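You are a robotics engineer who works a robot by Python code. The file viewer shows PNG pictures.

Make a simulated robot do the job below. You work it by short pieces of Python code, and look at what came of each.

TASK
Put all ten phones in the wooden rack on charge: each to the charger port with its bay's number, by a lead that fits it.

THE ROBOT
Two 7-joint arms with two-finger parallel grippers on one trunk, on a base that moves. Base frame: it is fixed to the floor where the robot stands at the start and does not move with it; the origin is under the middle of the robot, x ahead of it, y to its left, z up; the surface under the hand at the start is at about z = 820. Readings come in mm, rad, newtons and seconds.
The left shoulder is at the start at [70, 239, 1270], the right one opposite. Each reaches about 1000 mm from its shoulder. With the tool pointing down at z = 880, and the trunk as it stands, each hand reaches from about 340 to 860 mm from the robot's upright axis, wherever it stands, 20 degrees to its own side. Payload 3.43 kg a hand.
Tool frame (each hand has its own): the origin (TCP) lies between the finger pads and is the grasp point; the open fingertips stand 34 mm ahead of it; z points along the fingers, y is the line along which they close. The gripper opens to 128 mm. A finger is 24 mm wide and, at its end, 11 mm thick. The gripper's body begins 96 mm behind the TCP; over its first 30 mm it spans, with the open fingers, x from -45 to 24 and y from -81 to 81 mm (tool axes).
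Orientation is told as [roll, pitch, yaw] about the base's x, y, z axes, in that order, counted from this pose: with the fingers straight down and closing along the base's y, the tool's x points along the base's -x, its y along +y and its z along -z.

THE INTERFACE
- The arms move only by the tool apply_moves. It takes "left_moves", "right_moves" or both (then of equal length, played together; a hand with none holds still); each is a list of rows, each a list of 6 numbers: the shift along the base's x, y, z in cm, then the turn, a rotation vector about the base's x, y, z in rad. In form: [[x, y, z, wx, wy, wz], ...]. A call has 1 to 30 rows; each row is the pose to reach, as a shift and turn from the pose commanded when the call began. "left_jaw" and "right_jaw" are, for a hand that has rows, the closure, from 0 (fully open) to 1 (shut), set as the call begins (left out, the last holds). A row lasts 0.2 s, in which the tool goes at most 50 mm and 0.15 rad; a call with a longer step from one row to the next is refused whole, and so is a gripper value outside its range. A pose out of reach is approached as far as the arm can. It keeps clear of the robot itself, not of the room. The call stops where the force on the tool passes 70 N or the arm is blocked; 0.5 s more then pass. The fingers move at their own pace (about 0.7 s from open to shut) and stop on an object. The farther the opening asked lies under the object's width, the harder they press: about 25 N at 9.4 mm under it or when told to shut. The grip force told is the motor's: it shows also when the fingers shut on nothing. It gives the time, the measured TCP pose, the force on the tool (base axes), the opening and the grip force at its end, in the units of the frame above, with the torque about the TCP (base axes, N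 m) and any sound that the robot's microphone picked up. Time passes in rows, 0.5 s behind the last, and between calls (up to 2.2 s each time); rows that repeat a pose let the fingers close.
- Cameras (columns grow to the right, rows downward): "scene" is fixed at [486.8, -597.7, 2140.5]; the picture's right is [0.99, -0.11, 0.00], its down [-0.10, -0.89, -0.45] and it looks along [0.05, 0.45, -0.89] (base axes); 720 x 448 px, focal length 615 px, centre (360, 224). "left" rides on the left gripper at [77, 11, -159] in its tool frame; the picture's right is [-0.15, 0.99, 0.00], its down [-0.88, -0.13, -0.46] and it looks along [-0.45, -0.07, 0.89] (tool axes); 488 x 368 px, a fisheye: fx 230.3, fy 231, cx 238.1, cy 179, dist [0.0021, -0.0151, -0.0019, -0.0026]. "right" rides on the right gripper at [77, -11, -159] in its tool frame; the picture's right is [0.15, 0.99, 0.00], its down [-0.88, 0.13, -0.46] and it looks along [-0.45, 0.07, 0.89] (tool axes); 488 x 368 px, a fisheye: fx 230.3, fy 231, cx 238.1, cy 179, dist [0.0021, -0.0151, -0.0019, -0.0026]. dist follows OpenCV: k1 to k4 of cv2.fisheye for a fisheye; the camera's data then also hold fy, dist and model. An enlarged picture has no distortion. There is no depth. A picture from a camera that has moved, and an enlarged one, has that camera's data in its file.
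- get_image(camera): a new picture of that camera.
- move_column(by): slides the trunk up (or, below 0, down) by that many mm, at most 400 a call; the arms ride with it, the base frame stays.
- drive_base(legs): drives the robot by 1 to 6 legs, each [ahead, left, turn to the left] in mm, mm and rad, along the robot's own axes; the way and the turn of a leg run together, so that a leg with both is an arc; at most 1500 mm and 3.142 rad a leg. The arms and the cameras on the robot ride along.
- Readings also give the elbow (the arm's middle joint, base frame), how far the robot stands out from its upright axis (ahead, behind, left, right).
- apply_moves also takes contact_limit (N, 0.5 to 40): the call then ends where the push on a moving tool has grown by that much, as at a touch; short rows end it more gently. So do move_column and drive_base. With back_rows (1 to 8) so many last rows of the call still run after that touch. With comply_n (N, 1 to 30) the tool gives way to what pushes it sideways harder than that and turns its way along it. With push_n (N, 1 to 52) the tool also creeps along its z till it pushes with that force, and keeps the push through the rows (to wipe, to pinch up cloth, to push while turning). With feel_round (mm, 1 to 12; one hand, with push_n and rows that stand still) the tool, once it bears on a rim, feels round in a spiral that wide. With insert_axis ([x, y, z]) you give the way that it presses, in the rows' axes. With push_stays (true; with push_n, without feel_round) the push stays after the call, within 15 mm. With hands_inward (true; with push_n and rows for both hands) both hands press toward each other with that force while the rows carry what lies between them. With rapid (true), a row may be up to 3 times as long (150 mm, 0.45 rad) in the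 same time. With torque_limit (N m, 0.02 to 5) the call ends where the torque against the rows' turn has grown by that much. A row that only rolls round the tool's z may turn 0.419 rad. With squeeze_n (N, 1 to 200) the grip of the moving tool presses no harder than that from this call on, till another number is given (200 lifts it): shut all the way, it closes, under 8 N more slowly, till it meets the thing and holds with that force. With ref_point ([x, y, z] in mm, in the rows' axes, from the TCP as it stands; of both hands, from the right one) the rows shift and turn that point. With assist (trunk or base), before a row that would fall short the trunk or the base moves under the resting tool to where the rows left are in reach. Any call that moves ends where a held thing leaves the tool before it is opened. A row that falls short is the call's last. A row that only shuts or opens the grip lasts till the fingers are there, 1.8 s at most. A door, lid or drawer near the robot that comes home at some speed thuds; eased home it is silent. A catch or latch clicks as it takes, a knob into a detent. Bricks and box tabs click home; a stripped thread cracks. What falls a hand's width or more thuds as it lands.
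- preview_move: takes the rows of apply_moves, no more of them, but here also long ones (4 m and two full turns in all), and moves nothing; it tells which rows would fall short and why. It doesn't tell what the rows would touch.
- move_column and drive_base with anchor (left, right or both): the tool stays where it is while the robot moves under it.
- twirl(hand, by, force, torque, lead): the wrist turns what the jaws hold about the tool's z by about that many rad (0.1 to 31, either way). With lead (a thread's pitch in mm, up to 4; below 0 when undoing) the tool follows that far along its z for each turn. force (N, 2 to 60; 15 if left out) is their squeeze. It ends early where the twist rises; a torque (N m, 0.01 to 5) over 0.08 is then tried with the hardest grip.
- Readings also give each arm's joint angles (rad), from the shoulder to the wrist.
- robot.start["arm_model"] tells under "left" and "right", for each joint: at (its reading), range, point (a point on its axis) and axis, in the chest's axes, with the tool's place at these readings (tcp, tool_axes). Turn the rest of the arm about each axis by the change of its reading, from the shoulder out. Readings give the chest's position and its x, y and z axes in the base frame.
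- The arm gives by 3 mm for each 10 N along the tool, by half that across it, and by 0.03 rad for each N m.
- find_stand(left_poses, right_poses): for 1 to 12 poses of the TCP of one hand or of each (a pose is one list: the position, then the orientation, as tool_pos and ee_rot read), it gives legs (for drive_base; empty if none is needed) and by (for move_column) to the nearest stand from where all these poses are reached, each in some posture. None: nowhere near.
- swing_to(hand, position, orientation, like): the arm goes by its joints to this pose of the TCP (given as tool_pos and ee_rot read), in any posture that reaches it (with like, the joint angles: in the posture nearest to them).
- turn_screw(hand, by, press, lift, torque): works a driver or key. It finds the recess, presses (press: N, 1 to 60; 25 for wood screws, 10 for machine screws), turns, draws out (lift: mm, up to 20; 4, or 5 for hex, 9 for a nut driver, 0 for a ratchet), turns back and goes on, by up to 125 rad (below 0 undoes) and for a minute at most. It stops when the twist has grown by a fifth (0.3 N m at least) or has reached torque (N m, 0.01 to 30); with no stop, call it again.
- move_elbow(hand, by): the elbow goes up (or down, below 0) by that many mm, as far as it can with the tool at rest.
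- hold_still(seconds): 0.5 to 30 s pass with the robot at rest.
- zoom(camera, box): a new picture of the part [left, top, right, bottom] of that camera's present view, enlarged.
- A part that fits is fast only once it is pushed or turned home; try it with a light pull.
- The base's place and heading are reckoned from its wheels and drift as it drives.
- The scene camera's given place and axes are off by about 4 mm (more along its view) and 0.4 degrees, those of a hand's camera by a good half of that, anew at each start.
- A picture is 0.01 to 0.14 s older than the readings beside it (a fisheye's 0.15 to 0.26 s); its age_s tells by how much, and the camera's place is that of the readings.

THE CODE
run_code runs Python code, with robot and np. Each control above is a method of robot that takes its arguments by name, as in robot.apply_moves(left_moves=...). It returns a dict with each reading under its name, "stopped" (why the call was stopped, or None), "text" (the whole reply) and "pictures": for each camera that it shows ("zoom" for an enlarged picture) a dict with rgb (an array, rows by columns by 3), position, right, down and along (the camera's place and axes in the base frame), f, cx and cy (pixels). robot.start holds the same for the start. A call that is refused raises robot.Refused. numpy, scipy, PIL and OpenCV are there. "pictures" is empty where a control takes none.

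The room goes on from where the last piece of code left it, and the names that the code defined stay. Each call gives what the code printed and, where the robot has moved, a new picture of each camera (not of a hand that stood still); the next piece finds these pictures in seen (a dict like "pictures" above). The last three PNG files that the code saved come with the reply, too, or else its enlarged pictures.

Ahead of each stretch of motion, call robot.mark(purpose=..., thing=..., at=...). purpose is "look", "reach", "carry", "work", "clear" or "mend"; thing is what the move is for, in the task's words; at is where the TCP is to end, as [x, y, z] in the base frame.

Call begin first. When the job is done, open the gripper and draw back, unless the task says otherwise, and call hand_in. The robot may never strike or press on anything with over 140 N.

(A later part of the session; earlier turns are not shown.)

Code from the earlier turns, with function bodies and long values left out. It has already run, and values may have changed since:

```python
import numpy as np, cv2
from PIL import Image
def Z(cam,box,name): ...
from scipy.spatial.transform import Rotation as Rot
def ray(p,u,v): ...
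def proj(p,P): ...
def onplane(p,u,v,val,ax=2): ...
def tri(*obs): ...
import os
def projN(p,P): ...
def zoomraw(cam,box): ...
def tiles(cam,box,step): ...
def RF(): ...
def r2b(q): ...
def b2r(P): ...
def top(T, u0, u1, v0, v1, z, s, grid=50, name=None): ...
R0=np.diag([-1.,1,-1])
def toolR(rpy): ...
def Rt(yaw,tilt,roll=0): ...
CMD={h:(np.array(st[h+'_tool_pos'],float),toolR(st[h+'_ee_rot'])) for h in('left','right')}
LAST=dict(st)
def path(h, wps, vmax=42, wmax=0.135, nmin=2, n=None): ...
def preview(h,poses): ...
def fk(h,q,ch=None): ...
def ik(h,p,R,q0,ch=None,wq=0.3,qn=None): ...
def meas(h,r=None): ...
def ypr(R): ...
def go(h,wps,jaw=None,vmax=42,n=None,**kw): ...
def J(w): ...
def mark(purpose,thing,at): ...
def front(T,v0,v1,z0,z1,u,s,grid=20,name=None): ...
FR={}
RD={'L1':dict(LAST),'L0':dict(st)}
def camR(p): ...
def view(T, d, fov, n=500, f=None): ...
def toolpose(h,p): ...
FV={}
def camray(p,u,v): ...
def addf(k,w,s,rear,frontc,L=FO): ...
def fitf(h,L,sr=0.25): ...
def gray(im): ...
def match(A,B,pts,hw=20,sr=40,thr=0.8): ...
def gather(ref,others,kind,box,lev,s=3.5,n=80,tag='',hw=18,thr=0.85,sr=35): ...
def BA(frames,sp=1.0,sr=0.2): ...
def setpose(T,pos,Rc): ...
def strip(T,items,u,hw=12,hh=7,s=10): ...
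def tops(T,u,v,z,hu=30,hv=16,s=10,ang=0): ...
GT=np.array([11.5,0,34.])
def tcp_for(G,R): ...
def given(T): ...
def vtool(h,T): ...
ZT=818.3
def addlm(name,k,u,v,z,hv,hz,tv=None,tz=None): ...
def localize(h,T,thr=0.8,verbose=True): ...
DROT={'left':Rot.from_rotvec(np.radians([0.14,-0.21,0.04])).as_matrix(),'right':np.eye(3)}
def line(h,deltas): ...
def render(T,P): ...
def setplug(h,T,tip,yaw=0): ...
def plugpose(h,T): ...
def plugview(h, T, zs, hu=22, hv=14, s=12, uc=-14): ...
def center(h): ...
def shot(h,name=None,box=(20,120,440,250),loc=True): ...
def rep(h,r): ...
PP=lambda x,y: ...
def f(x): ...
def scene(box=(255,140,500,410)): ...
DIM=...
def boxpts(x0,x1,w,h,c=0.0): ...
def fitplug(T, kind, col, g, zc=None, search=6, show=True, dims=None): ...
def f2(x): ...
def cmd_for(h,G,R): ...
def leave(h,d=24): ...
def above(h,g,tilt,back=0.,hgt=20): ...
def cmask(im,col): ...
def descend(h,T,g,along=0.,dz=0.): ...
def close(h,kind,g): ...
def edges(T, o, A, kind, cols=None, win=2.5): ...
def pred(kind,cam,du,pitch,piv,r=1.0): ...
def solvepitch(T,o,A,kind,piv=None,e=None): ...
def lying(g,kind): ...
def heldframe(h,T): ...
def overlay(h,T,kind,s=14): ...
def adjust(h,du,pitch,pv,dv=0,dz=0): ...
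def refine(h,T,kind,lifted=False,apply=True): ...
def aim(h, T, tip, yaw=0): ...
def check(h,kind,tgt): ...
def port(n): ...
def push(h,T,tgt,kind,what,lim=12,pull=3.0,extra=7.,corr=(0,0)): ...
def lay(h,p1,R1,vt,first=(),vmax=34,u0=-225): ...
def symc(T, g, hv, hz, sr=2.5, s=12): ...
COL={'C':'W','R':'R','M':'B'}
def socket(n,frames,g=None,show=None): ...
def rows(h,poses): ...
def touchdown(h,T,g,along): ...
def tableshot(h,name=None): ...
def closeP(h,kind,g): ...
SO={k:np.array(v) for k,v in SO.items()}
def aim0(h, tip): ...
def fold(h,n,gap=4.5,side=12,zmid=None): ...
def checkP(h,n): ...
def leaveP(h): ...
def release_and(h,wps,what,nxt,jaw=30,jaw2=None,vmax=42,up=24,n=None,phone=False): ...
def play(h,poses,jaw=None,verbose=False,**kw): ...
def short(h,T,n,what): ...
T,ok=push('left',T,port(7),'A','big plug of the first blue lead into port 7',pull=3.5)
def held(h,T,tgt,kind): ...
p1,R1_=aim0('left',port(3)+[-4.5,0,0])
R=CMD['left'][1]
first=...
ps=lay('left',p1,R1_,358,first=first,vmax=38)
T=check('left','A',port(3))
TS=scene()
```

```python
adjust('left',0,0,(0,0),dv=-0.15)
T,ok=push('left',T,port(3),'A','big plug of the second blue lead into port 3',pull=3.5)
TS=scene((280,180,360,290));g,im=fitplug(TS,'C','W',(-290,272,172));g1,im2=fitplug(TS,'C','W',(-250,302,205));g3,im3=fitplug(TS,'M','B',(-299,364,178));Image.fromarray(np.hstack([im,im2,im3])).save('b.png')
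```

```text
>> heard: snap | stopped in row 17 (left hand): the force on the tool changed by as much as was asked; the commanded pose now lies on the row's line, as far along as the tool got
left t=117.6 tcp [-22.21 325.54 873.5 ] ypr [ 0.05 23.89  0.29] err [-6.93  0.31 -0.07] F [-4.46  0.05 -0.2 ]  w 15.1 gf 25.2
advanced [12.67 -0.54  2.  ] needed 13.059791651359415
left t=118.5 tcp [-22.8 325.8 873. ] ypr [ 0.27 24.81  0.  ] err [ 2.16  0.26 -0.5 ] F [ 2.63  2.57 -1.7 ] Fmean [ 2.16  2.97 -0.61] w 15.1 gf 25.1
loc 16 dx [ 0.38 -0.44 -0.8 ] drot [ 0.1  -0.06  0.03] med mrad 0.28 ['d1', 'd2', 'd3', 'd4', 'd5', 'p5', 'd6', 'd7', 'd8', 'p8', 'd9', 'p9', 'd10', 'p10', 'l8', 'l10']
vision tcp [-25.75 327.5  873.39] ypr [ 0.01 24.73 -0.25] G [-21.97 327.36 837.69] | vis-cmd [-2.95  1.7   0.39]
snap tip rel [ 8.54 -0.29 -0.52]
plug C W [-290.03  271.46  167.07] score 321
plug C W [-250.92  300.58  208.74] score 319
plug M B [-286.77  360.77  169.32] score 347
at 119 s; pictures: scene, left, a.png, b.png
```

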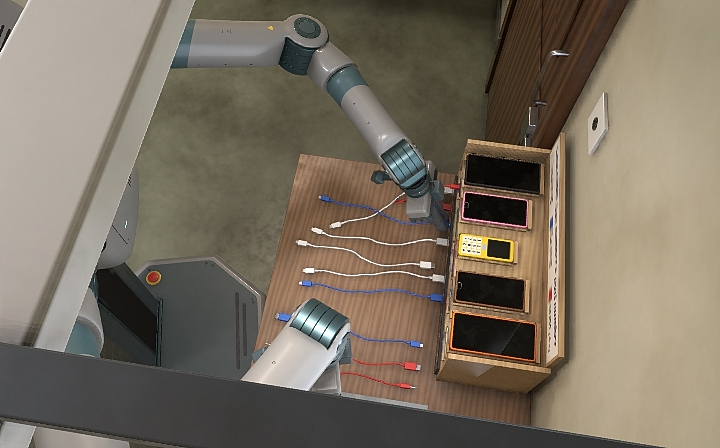

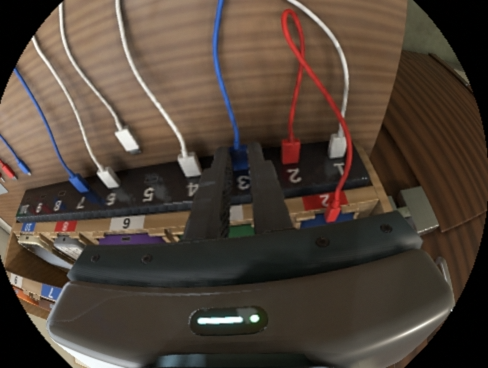

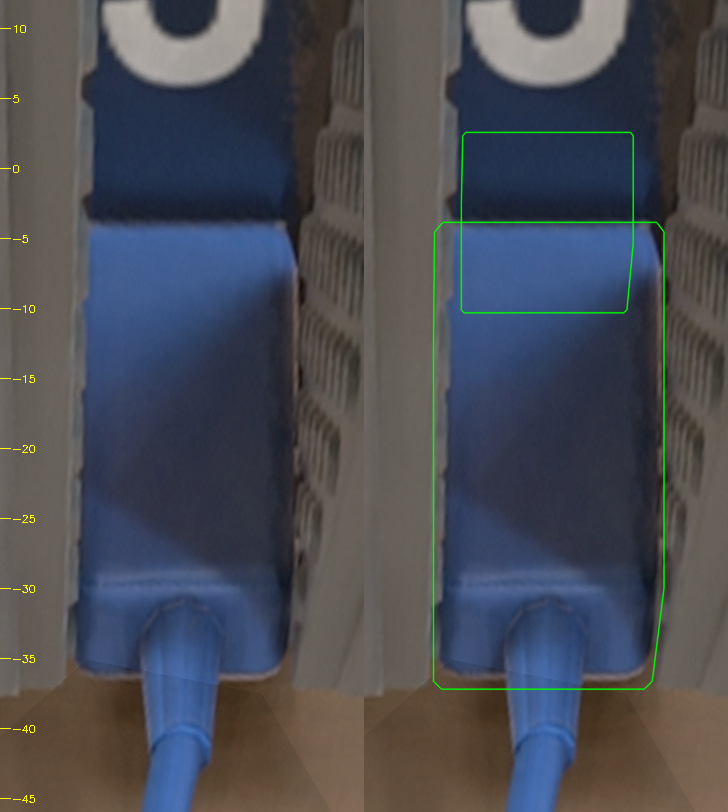

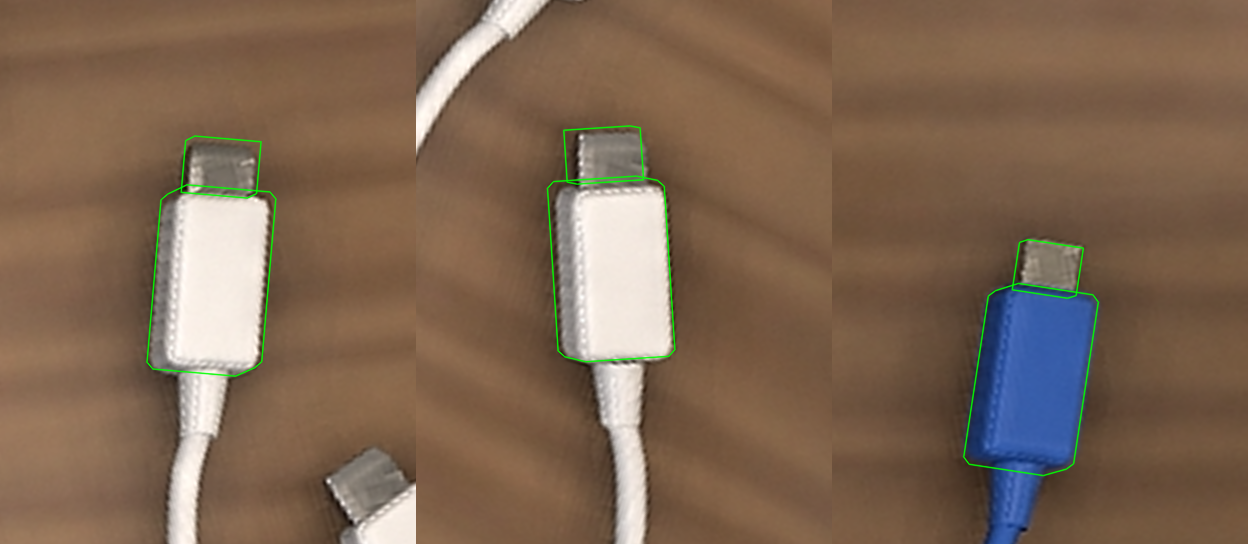

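```python
def totail(h,g,what,nxt,jaw2,phone=False,tilt=10,jaw=27,back=7):
    g=np.array(g,float);y=g[2]-360 if g[2]>60 else g[2];g[2]=y
    w=above(h,g,tilt,back=back);p,R=CMD[h];G0=b2r(p+R@GT);G1=b2r(w[0]+w[1]@GT);t0=ypr(R)[1]
    zt=max(G0[2]+22,925);wps=[]
    for f,fu,z in((0.3,0.4,zt),(0.75,0.82,(zt+G1[2])/2+8)):
        G=G0+(G1-G0)*fu;G[2]=z;Rr=Rt(y*f,t0+(tilt-t0)*fu);wps.append((tcp_for(G,Rr),Rr))
    return release_and(h,wps+[w],what,nxt,jaw=jaw,jaw2=jaw2,phone=phone)
r=totail('left',g,'plug in port 3','oval plug of the lead in port 4',22)
g[2]-=360
T=shot('left','N4',loc=False);g,im=fitplug(T,'C','W',g,search=8);Image.fromarray(im).save('a.png')
Image.fromarray(tops(T,g[0]-10,g[1],822,35,40,10,g[2])).save('b.png')
```

```text
left t=119.5 tcp [-23.95 324.67 873.6 ] ypr [-0.07 24.69  0.06] err [-1.15 -1.14  0.6 ] F [-0.57  0.57 -0.2 ] Fmean [-0.15  0.16  0.23] w 27.1 gf 0.1
27 rows
left t=125.4 tcp [-287.97  271.83  875.5 ] ypr [167.46   9.97  -0.23] err [-2.69 -0.28  0.55] F [-0.49  0.28 -0.1 ]  w 21.9 gf 0.1
vision tcp [-284.53  270.84  877.05] ypr [167.36   9.85  -0.56] G [-279.07  269.95  841.59] | vis-cmd [ 3.44 -0.99  1.55]
plug C W [-286.38  266.27 -193.13] score 284
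at 125 s; pictures: scene, left, a.png, b.png
```

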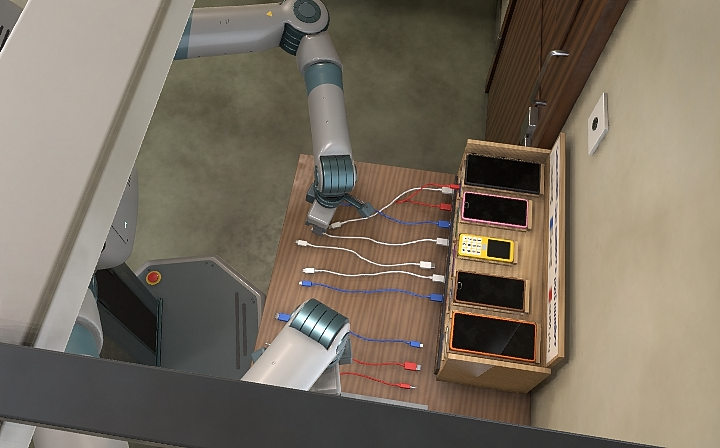

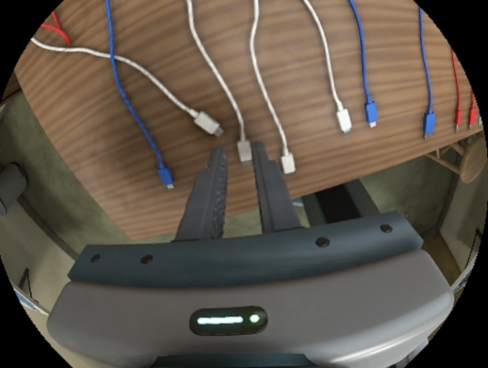

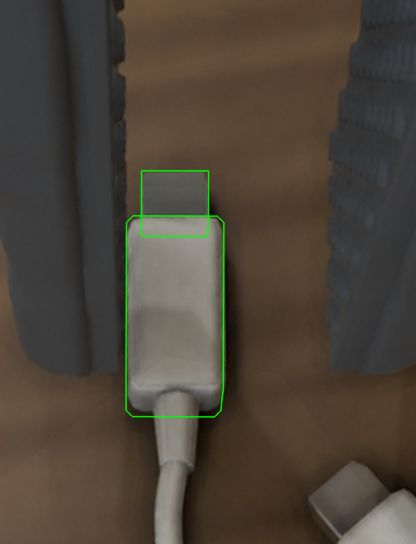

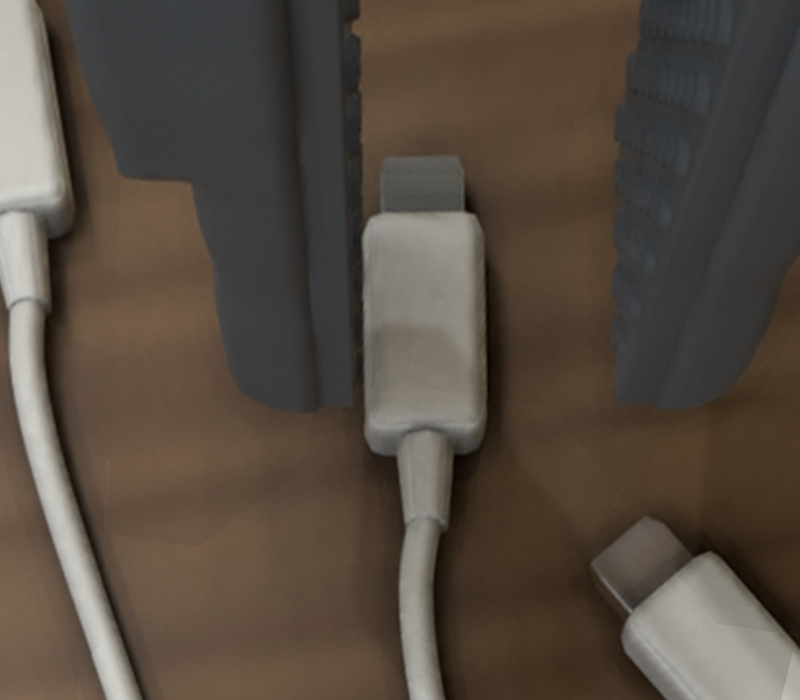

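```python
DIM['C'].update(H=6.6,L=21.7,ml=6.7)
def graspP(h,T,g,kind,along=-8.5):
    touchdown(h,T,g,along)
    T0=tableshot(h);g,im=fitplug(T0,kind,COL.get(kind) or 'W',g,search=3);D=DIM[kind]
    p,R=vtool(h,T0);yaw=ypr(R)[0];a=np.radians(yaw);e=np.array([np.cos(a),np.sin(a),0]);n=np.array([-e[1],e[0],0])
    G=b2r(p+R@GT);rear=np.array([g[0],g[1],ZT+D['H']/2]);print('rear ahead of G %.2f, aside %.2f, yaw diff %.1f'%((rear-G)@e,(rear-G)@n,(g[2]-yaw+180)%360-180));rear=rear-n*((rear-G)@n)
    setplug(h,T0,rear+e*(D['L']+D['ml']),yaw);ov0=overlay(h,T0,kind)
    r=play(h,[CMD[h]]*2,jaw=1);T=shot(h,loc=False)
    ov=overlay(h,T,kind);Image.fromarray(np.hstack([ov0[:,ov0.shape[1]//2:],ov])).save('a.png')
    return T
T=graspP('left',T,g,'C')
```

```text
descend [  0.98  -5.57 -18.09] dyaw -0.5
>> stopped in row 10 (left hand): the force on the tool changed by as much as was asked; the commanded pose now lies on the row's line, as far along as the tool got
left t=127.9 tcp [-285.31  266.95  855.3 ] ypr [166.89  10.08  -0.34] err [1.67 0.69 5.89] F [-0.57 -0.57  0.5 ]  w 21.9 gf 0.1
vision tcp [-281.95  265.5   857.38] ypr [166.75   9.97  -0.61] G [-276.57  264.6   821.9 ] | vis-cmd [ 3.37 -1.46  2.08]
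z fix -1.42
plug C W [-288.59  267.66 -193.12] score 272
rear ahead of G 12.40, aside -0.22, yaw diff 0.1
tip in tool [-28.88   0.06  39.97]
left t=128.7 tcp [-285.3   267.27  855.5 ] ypr [166.89  10.2   -0.34] err [0.02 0.32 0.2 ] F [-0.66  0.55 -0.2 ] Fmean [-0.22 -0.08 -0.28] w 11.2 gf 25.7
vision tcp [-281.89  265.99  857.62] ypr [166.76  10.04  -0.66] G [-276.55  265.14  822.14] | vis-cmd [ 3.4  -1.28  2.12]
at 129 s; pictures: scene, left, a.png
```

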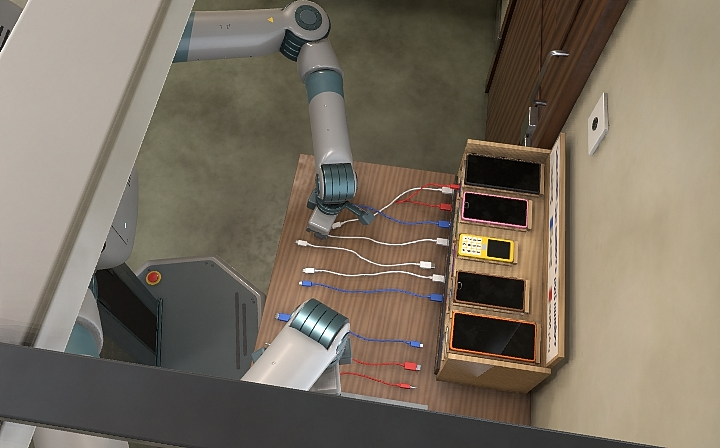

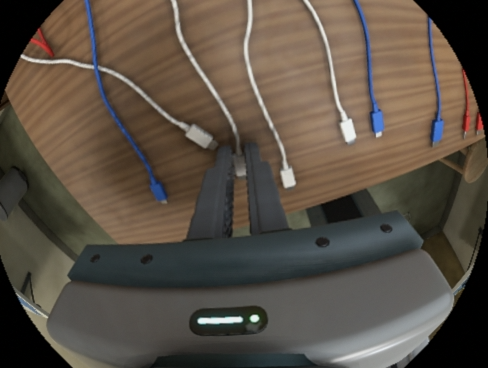

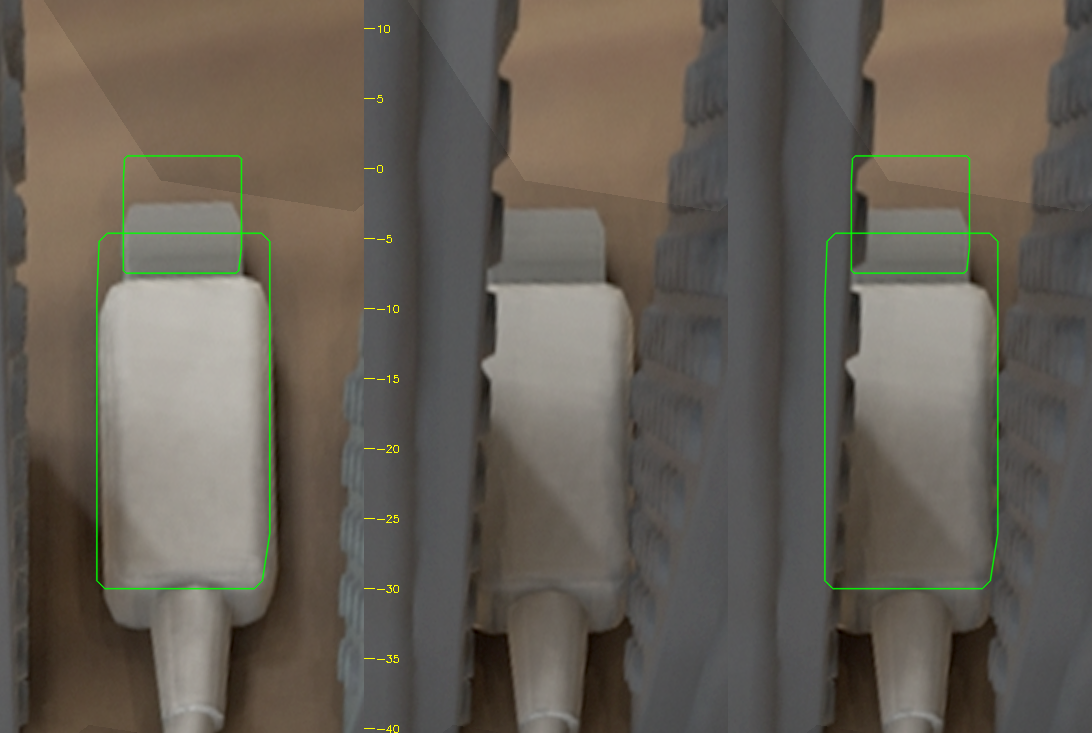

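```python
adjust('left',-3.7,0,(0,0))
def carryP(h,n,what,**kw):
    ps=fold(h,n,gap=6,**kw);print(len(ps));pr=robot.preview_move(**{h+'_moves':rows(h,ps[:30])})['text'];print(pr)
    if 'every row' not in pr: return None
    mark('carry',what+' to phone %d'%n,ps[-1][0]);play(h,ps);return checkP(h,n)
T=carryP('left',4,'oval plug of the white lead')
```

```text
28
every row is in reach
left t=134.7 tcp [-22.78 302.93 933.8 ] ypr [-0.01  9.68 -0.29] err [-2.4  -0.22 -0.4 ] F [ 0.92  0.04 -0.2 ]  w 11.2 gf 25.1
loc 17 dx [-1.97  0.6  -1.49] drot [ 0.06 -0.15 -0.07] med mrad 0.30 ['d1', 'd2', 'd3', 'd5', 'p5', 'd6', 'd7', 'd8', 'p8', 'd9', 'p9', 'd10', 'p10', 'l8', 'l10', 'l7', 'l9']
vision tcp [-24.99 304.   934.82] ypr [-0.32  9.58 -0.6 ] G [-30.67 303.68 899.38] | vis-cmd [-2.21  1.07  1.02]
tip [  6.44 303.47 900.24] to go [7.76 1.03 0.41] plug rot [ 0.02  0.38 -0.32]
at 135 s; pictures: scene, left, a.png
```

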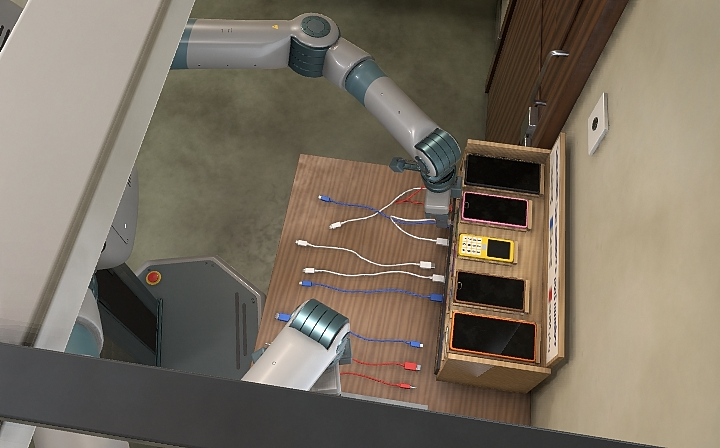

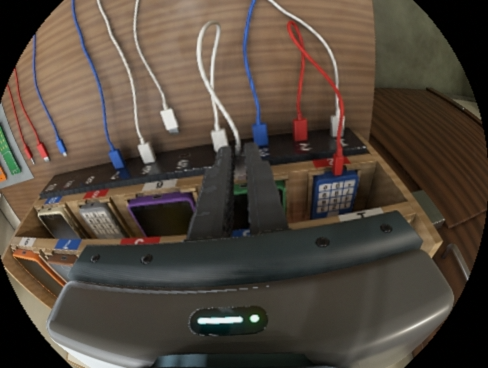

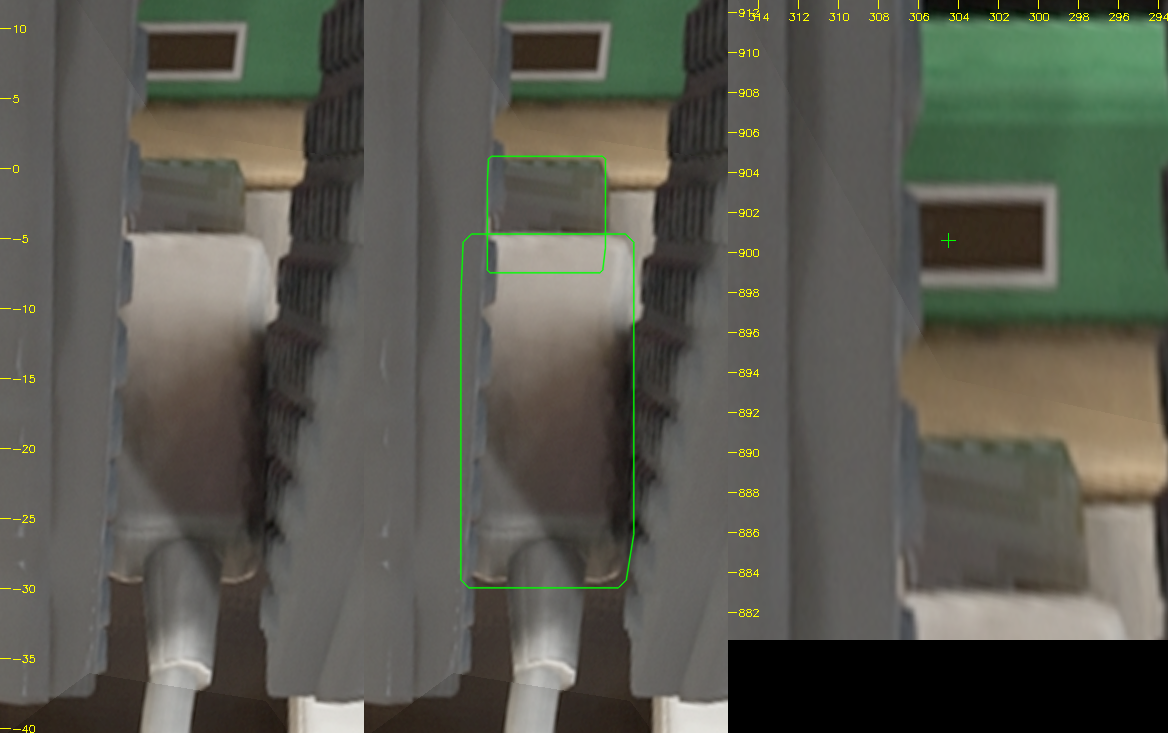

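```python
adjust('left',0,0,(0,0),dv=-0.2)
def push(h,T,tgt,kind,what,lim=12,pull=3.0,extra=7.,corr=(0,0)):
    tip,_=plugpose(h,T);d=np.array(tgt)-tip;dv,dz=d[1]+corr[0],d[2]+corr[1];tot=d[0]+DIM[kind]['ml']+extra
    u0=max(0,d[0]-2.2)
    ds=[[u0*0.5,dv,dz],[u0,dv,dz]]+[[x,dv,dz] for x in np.arange(u0+1.2,tot+0.6,1.2)];ds+=[ds[-1]]*2
    mark('work',what,CMD[h][0]+RF()@[d[0]+DIM[kind]['ml'],dv,dz])
    m0=meas(h)[0]
    r=play(h,line(h,ds),contact_limit=lim);print('advanced',(meas(h)[0]-m0)@RF(),'needed',d[0]+DIM[kind]['ml'])
    ok='snap' in r['text'] or 'click' in r['text']
    if ok and pull:
        F=(np.array(r[h+'_wrist_force'])@RF())[0];b=(pull-F)/2.9
        mark('work','light pull: '+what,CMD[h][0]+RF()@[-b,0,0])
        r=play(h,line(h,[[-b*0.7,0,0]]+[[-b,0,0]]*3))
    T=shot(h);tip,Rp=plugpose(h,T);print('snap' if ok else 'NO SNAP','tip rel',tip-tgt)
    Image.fromarray(overlay(h,T,kind)).save('a.png')
    return T,ok
T,ok=push('left',T,SO[4]+[0,0,0.1],'C','oval plug of the white lead into phone 4',pull=3.0)
```

```text
>> heard: snap | stopped in row 14 (left hand): the force on the tool changed by as much as was asked; the commanded pose now lies on the row's line, as far along as the tool got
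left t=138.0 tcp [ -7.01 304.36 934.8 ] ypr [-0.07  9.   -0.11] err [-5.4   0.2   0.49] F [-4.18  0.54 -0.2 ]  w 11.1 gf 25.3
advanced [15.77  1.43  1.  ] needed 14.462273441940999
left t=139.1 tcp [ -8.09 303.34 934.3 ] ypr [ 0.05  9.74 -0.57] err [ 1.4  -1.01 -0.5 ] F [ 2.63 -0.54  0.  ] Fmean [1.92 0.2  0.22] w 11.1 gf 24.6
loc 18 dx [-0.77 -0.03 -3.01] drot [ 0.08 -0.28 -0.06] med mrad 0.32 ['d2', 'd3', 'd4', 'd5', 'p5', 'd6', 'd7', 'd8', 'p8', 'd9', 'p9', 'd10', 'p10', 'l8', 'l10', 'l1', 'l7', 'l9']
vision tcp [-10.69 305.06 934.68] ypr [-0.18  9.73 -0.78] G [-16.28 304.61 899.23] | vis-cmd [-2.6   1.72  0.38]
snap tip rel [ 6.63 -0.22 -0.56]
at 139 s; pictures: scene, left, a.png
```

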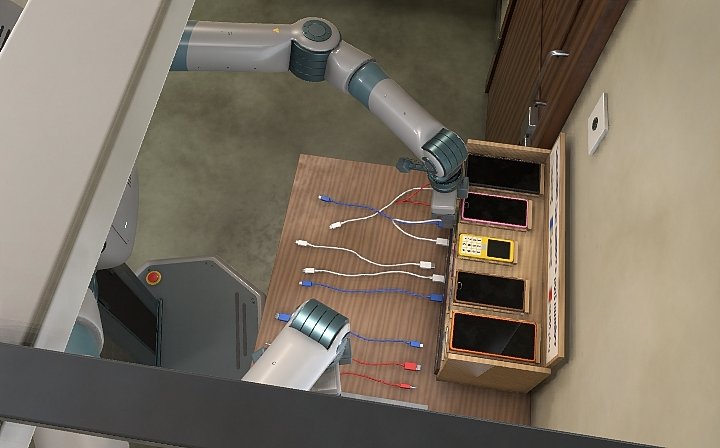

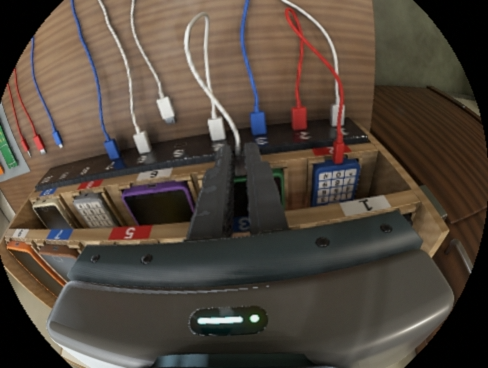

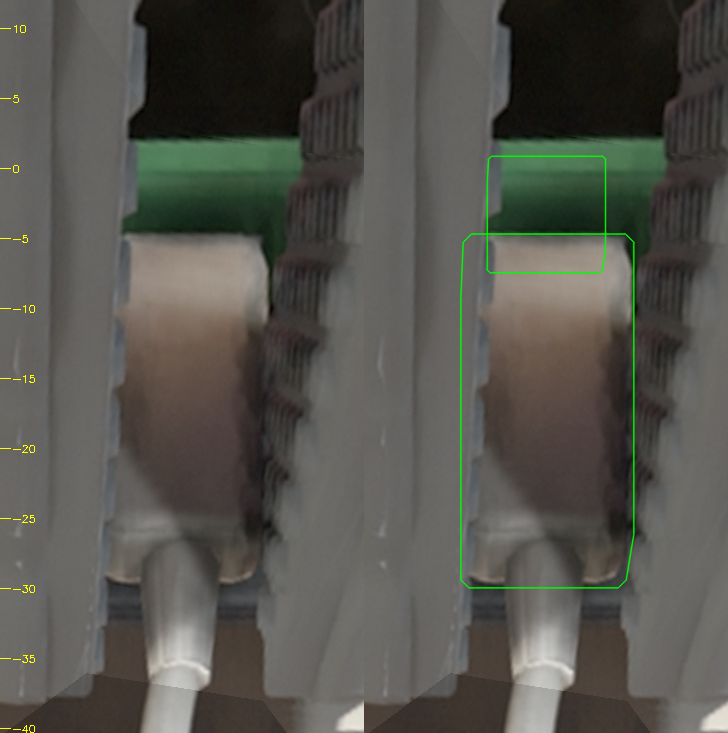

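```python
CMD['right']=meas('right');q=np.array(LAST['right_joint angles']);P0,R0_,_=fk('right',q)
def jac(h,q):
    P,R,_=fk(h,q);Jm=np.zeros((6,7))
    for i in range(7):
        d=np.zeros(7);d[i]=1e-5;P2,R2,_=fk(h,q+d);Jm[:,i]=np.r_[P2-P,200*Rot.from_matrix(R2@R.T).as_rotvec()]/1e-5
    return Jm
prev=None;qq=q.copy()
for it in range(70):
    nv=np.linalg.svd(jac('right',qq))[2][-1]
    if prev is None:
        if fk('right',qq+0.01*nv)[2][3][2]>fk('right',qq)[2][3][2]: nv=-nv
    elif nv@prev<0: nv=-nv
    prev=nv;qq=qq+0.08*nv
    P,R,_=fk('right',qq);qq=qq+np.linalg.pinv(jac('right',qq))@np.r_[P0-P,200*Rot.from_matrix(R0_@R.T).as_rotvec()]
    if it%6==0: print(qq,fk('right',qq)[2][3])
V1=(r2b([-150,-40,1030]),Rt(0,25))
q1,e=ik('right',*V1,[0.9,0.9,-1.0,1.9,-2.4,1.6,-2.0]);print('target',q1,e,fk('right',q1)[2][3])
for s in np.linspace(0,1,6):
    P,R,pts=fk('right',q+(q1-q)*s);print(b2r(P),ypr(R),pts[3])
for nm,pp,yw,tl in[('R1',[-62,-13,856],0,25),('A8',[-25,96,875],0,25),('B3',[-325,52,856],-180,25),('W3',[-52,224,856],0,25),('R2',[-335,-56,856],-180,25),('A5',[-25,235,875],0,25),('P7',[-10,120,1015],0,10),('t7',[-290,138,856],-180,10)]:
    qq=q.copy()
    if yw: qq[6]+=3.1
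    a,e=ik('right',r2b(pp),Rt(yw,tl),qq);qq=q1.copy()
    if yw: qq[6]+=3.1
    b,e2=ik('right',r2b(pp),Rt(yw,tl),qq);print(nm,a,round(e),b,round(e2))
```

```text
[-0.68  2.14  0.62  2.21 -1.3   1.21 -2.21] [ 245.65 -591.28 1443.97]
[-0.92  2.02  0.96  2.21 -1.36  1.4  -2.16] [ 248.94 -614.02 1382.47]
[-1.2   1.97  1.31  2.21 -1.41  1.55 -2.13] [ 254.32 -622.94 1333.03]
[-1.49  1.96  1.66  2.21 -1.45  1.69 -2.11] [ 261.01 -624.41 1289.03]
[-1.77  1.99  2.02  2.21 -1.48  1.83 -2.09] [ 269.81 -619.51 1243.54]
[-2.03  2.07  2.37  2.21 -1.52  2.   -2.08] [ 282.91 -604.56 1189.69]
[-2.24  2.23  2.69  2.21 -1.59  2.24 -2.08] [ 303.72 -569.87 1124.06]
[-2.34  2.45  2.95  2.21 -1.69  2.53 -2.1 ] [ 332.75 -506.86 1058.96]
[-2.37  2.68  3.15  2.21 -1.88  2.81 -2.24] [ 362.05 -429.67 1017.89]
[-2.36  2.81  3.25  2.21 -2.2   2.95 -2.52] [ 378.19 -381.4  1005.68]
[-2.35  2.87  3.29  2.21 -2.54  3.   -2.84] [ 385.41 -358.37 1002.88]
[-2.35  2.91  3.32  2.21 -2.88  3.02 -3.17] [ 389.84 -343.71 1002.06]
target [ 0.99  0.92 -0.92  2.34 -2.17  1.87 -1.75] 0.0003064382389187019 [ 314.21 -566.31 1133.33]
[-204.87 -114.29 1096.74] [14.95  0.18 -0.01] [ 245.52 -585.39 1455.5 ]
[-206.39 -224.46 1092.64] [ 0.56  5.27 -2.83] [ 148.39 -640.12 1405.07]
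[-217.89 -263.81 1051.79] [-8.61  7.45 -1.11] [ 102.66 -666.39 1310.6 ]
[-209.63 -230.59 1007.14] [-11.1    9.2    1.48] [ 124.05 -661.92 1209.4 ]
[-181.04 -145.98  994.56] [-7.61 14.25  2.49] [ 204.26 -627.39 1141.12]
[-150.  -40. 1030.] [ 0. 25.  0.] [ 314.21 -566.31 1133.33]
R1 [-1.1   2.52  0.34  2.   -2.35  0.5  -1.09] 67 [ 0.82  0.8  -1.09  1.91 -2.48  1.49 -1.91] 0
A8 [-1.1   2.52  0.52  1.96 -2.16  0.48 -1.27] 118 [ 0.96  0.55 -1.14  1.71 -2.49  1.56 -1.9 ] 0
B3 [-1.1   2.52  0.42  2.26 -1.21  0.47  1.31] 91 [ 0.71  0.65 -1.02  2.04 -1.73  1.86  1.51] 0
W3 [-1.1   2.52  0.61  2.03 -2.17  0.44 -1.21] 203 [ 0.99  0.29 -1.23  1.53 -2.56  1.59 -1.79] 0
R2 [-1.1   2.52  0.24  2.24 -1.19  0.48  1.16] 40 [ 0.65  0.93 -1.    2.15 -1.69  1.76  1.36] 0
A5 [-1.1   2.52  0.65  1.99 -2.12  0.44 -1.27] 204 [ 1.04  0.25 -1.22  1.44 -2.53  1.57 -1.84] 0
P7 [-1.1   2.52  0.83  1.79 -1.48  0.79 -1.82] 71 [ 1.2   0.45 -1.01  1.51 -2.11  1.85 -2.03] 0
t7 [-1.1   2.52  0.55  2.28 -1.6   0.45  1.69] 132 [ 0.78  0.45 -1.08  2.01 -2.01  1.9   1.59] 0
at 139 s; pictures: none, as the robot has not moved
```

```python
l=leaveP('left');park=(r2b([-215,490,1050]),Rt(-90,12))
mark('clear','plug in phone 4',park[0]);play('left',[CMD['left']],jaw=J(24))
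go('left',[l,(r2b([-110,370,1010]),Rt(-30,10)),park])
mark('reach','big plug of the red lead lying at port 10',r2b([-62,-13,856]))
V1=(r2b([-140,-25,1010]),Rt(0,25));q1,e=ik('right',*V1,[0.9,0.9,-1.0,1.9,-2.4,1.6,-2.0])
rpy=Rot.from_matrix(V1[1]@R0).as_euler('xyz')
r=robot.swing_to(hand='right',position=[float(x) for x in V1[0]],orientation=[float(x) for x in rpy],like=[float(x) for x in q1]);print(r['text']);LAST=r;CMD['right']=meas('right');CMD['left']=meas('left')
DROT['right']=np.eye(3)
T=shot('right','R1',box=(0,0))
FOR=[]
def fingerviews(h,k):
    w=RD[k][h+'_grip_width'];pt,Rr=toolpose(h,FR[k][0]);row=[]
    for s in(-1,1):
        FV[k,s]=view(FR[k],pt+Rr@[0,s*w/2,30]-FR[k][0]['position'],14,450);row.append(np.clip(255*(FV[k,s]['rgb']/255.)**0.7,0,255).astype(np.uint8))
    return np.hstack(row)
Image.fromarray(fingerviews('right','R1')).save('a.png')
front(T,-30,300,815,1000,14.2,3.5,name='b.png');
```

```text
left t=140.1 tcp [ -9.67 303.85 934.7 ] ypr [ 0.05  9.68 -0.57] err [-1.59  0.51  0.4 ] F [-0.45  0.5  -0.1 ] Fmean [ 1.46 -0.19  0.22] w 23.9 gf 0.1
left t=143.6 tcp [-215.76  489.95 1050.3 ] ypr [-90.2   12.03   0.  ] err [-0.76 -0.05  0.3 ] F [-0.61  0.35  0.6 ]  w 23.9 gf 0.2
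time_s: 149.3
left_tool_pos: [606.5, 232.1, 1049.8]
left_ee_rot: [0.0, -0.21, -1.836]
left_wrist_force: [-0.7, -0.1, -0.1]
left_torque: [0.05, -0.04, 0.02]
left_grip_width: 23.9
left_grasp_force: 0.0
left_joint angles: [1.461, 0.81, -1.374, 1.749, 1.679, -1.567, -0.899]
left_elbow: [386.1, 530.0, 1242.7]
right_tool_pos: [545.6, -285.4, 1010.4]
right_ee_rot: [0.001, -0.435, -0.26]
right_wrist_force: [0.5, 0.3, -0.4]
right_torque: [0.01, -0.02, -0.01]
right_grip_width: 128.1
right_grasp_force: 0.0
right_joint angles: [0.97, 0.89, -0.956, 2.307, -2.224, 1.852, -1.752]
right_elbow: [322.3, -554.0, 1123.0]
trunk travel left (down, up): [-751.0, 189.0]
robot x, y, heading: [0.6, 2.9, 0.003]
stands out: [683.0, 299.0, 607.0, 638.0]
chest position: [5.1, -0.8, 1270.8]
chest axes: [[1.0, 0.0, -0.0039], [0.0, 1.0, 0.0001], [0.0039, -0.0001, 1.0]]
loc 12 dx [-3.82 -1.24  0.06] drot [-0.19 -0.05 -0.03] med mrad 0.79 ['d5', 'd6', 'd8', 'd9', 'd10', 'p10', 'l3']
at 149 s; pictures: scene, right, left, a.png, b.png
```

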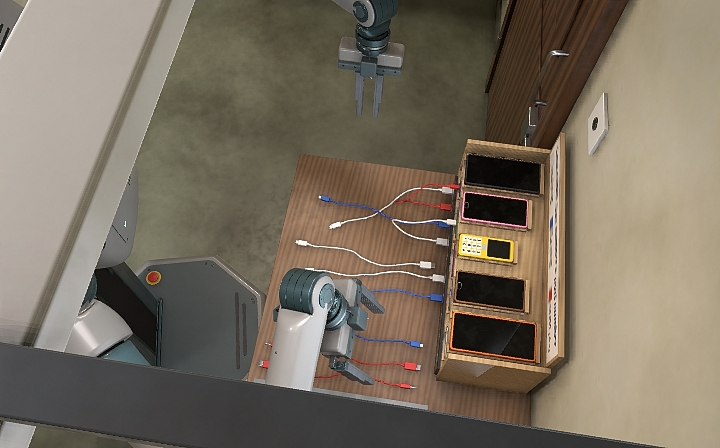

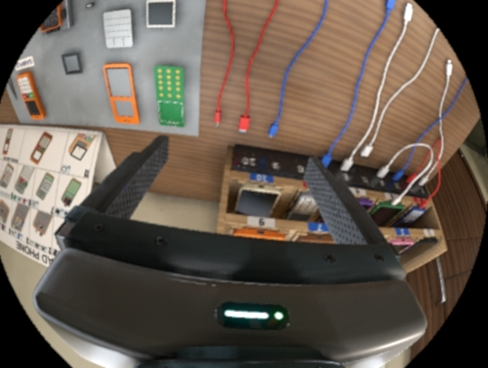

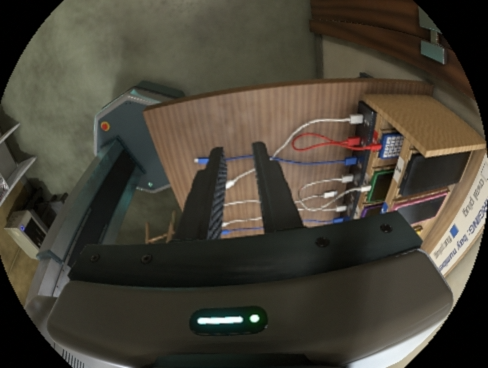

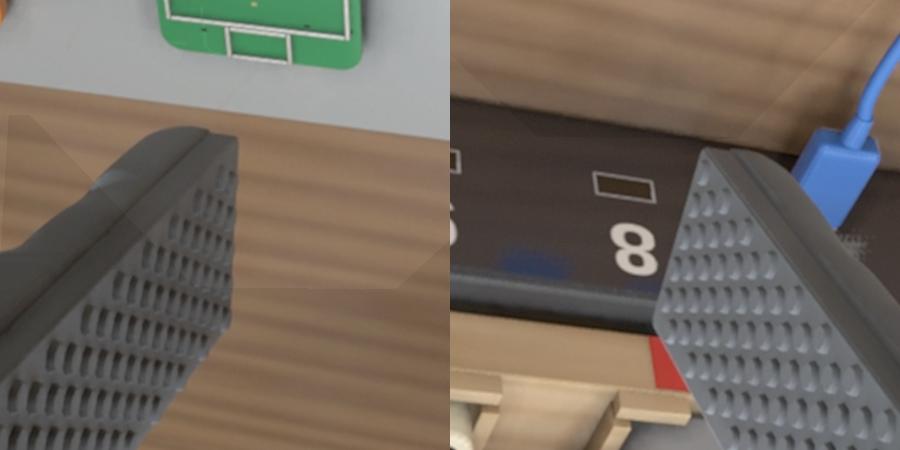

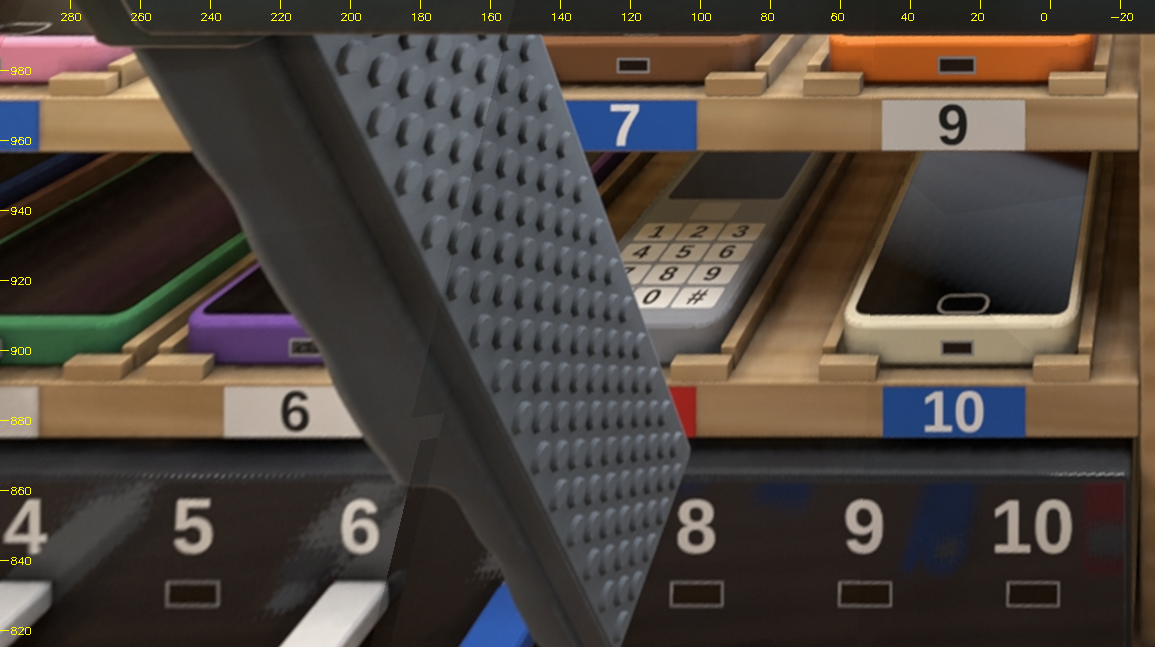

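```python
addf('R1',128.1,-1,(238,137),(231,323),FOR);addf('R1',128.1,1,(253,148),(203,325),FOR)
R=Rt(0,25)
go('right',[(r2b([-105,-18,930]),R)],jaw=J(80))
T=shot('right','R2',box=(0,0));a=fingerviews('right','R2')
go('right',[(tcp_for([-64,-13,846],R),R)],jaw=J(28))
T=shot('right','R3',box=(0,0));b=fingerviews('right','R3')
Image.fromarray(np.vstack([a,b])).save('a.png')
```

```text
right t=150.7 tcp [-105.28  -18.58  930.8 ] ypr [ 0.1  25.1  -0.06] err [-0.28 -0.58  0.8 ] F [-0.03  0.1   0.3 ]  w 80.3 gf 0.1
loc 11 dx [-4.54 -0.5   0.71] drot [-0.12 -0.    0.06] med mrad 0.28 ['d3', 'd4', 'd5', 'd6', 'd7', 'd9', 'd10']
right t=151.8 tcp [-68.03 -10.77 882.7 ] ypr [-0.41 24.92 -0.06] err [-0.08  2.23  1.03] F [0.41 0.01 0.  ]  w 27.9 gf 0.0
loc 12 dx [-5.77 -0.61  1.48] drot [-0.18  0.04 -0.09] med mrad 0.33 ['d2', 'd3', 'd4', 'd5', 'd6', 'd7', 'd8', 'd10']
at 152 s; pictures: scene, right, a.png
```

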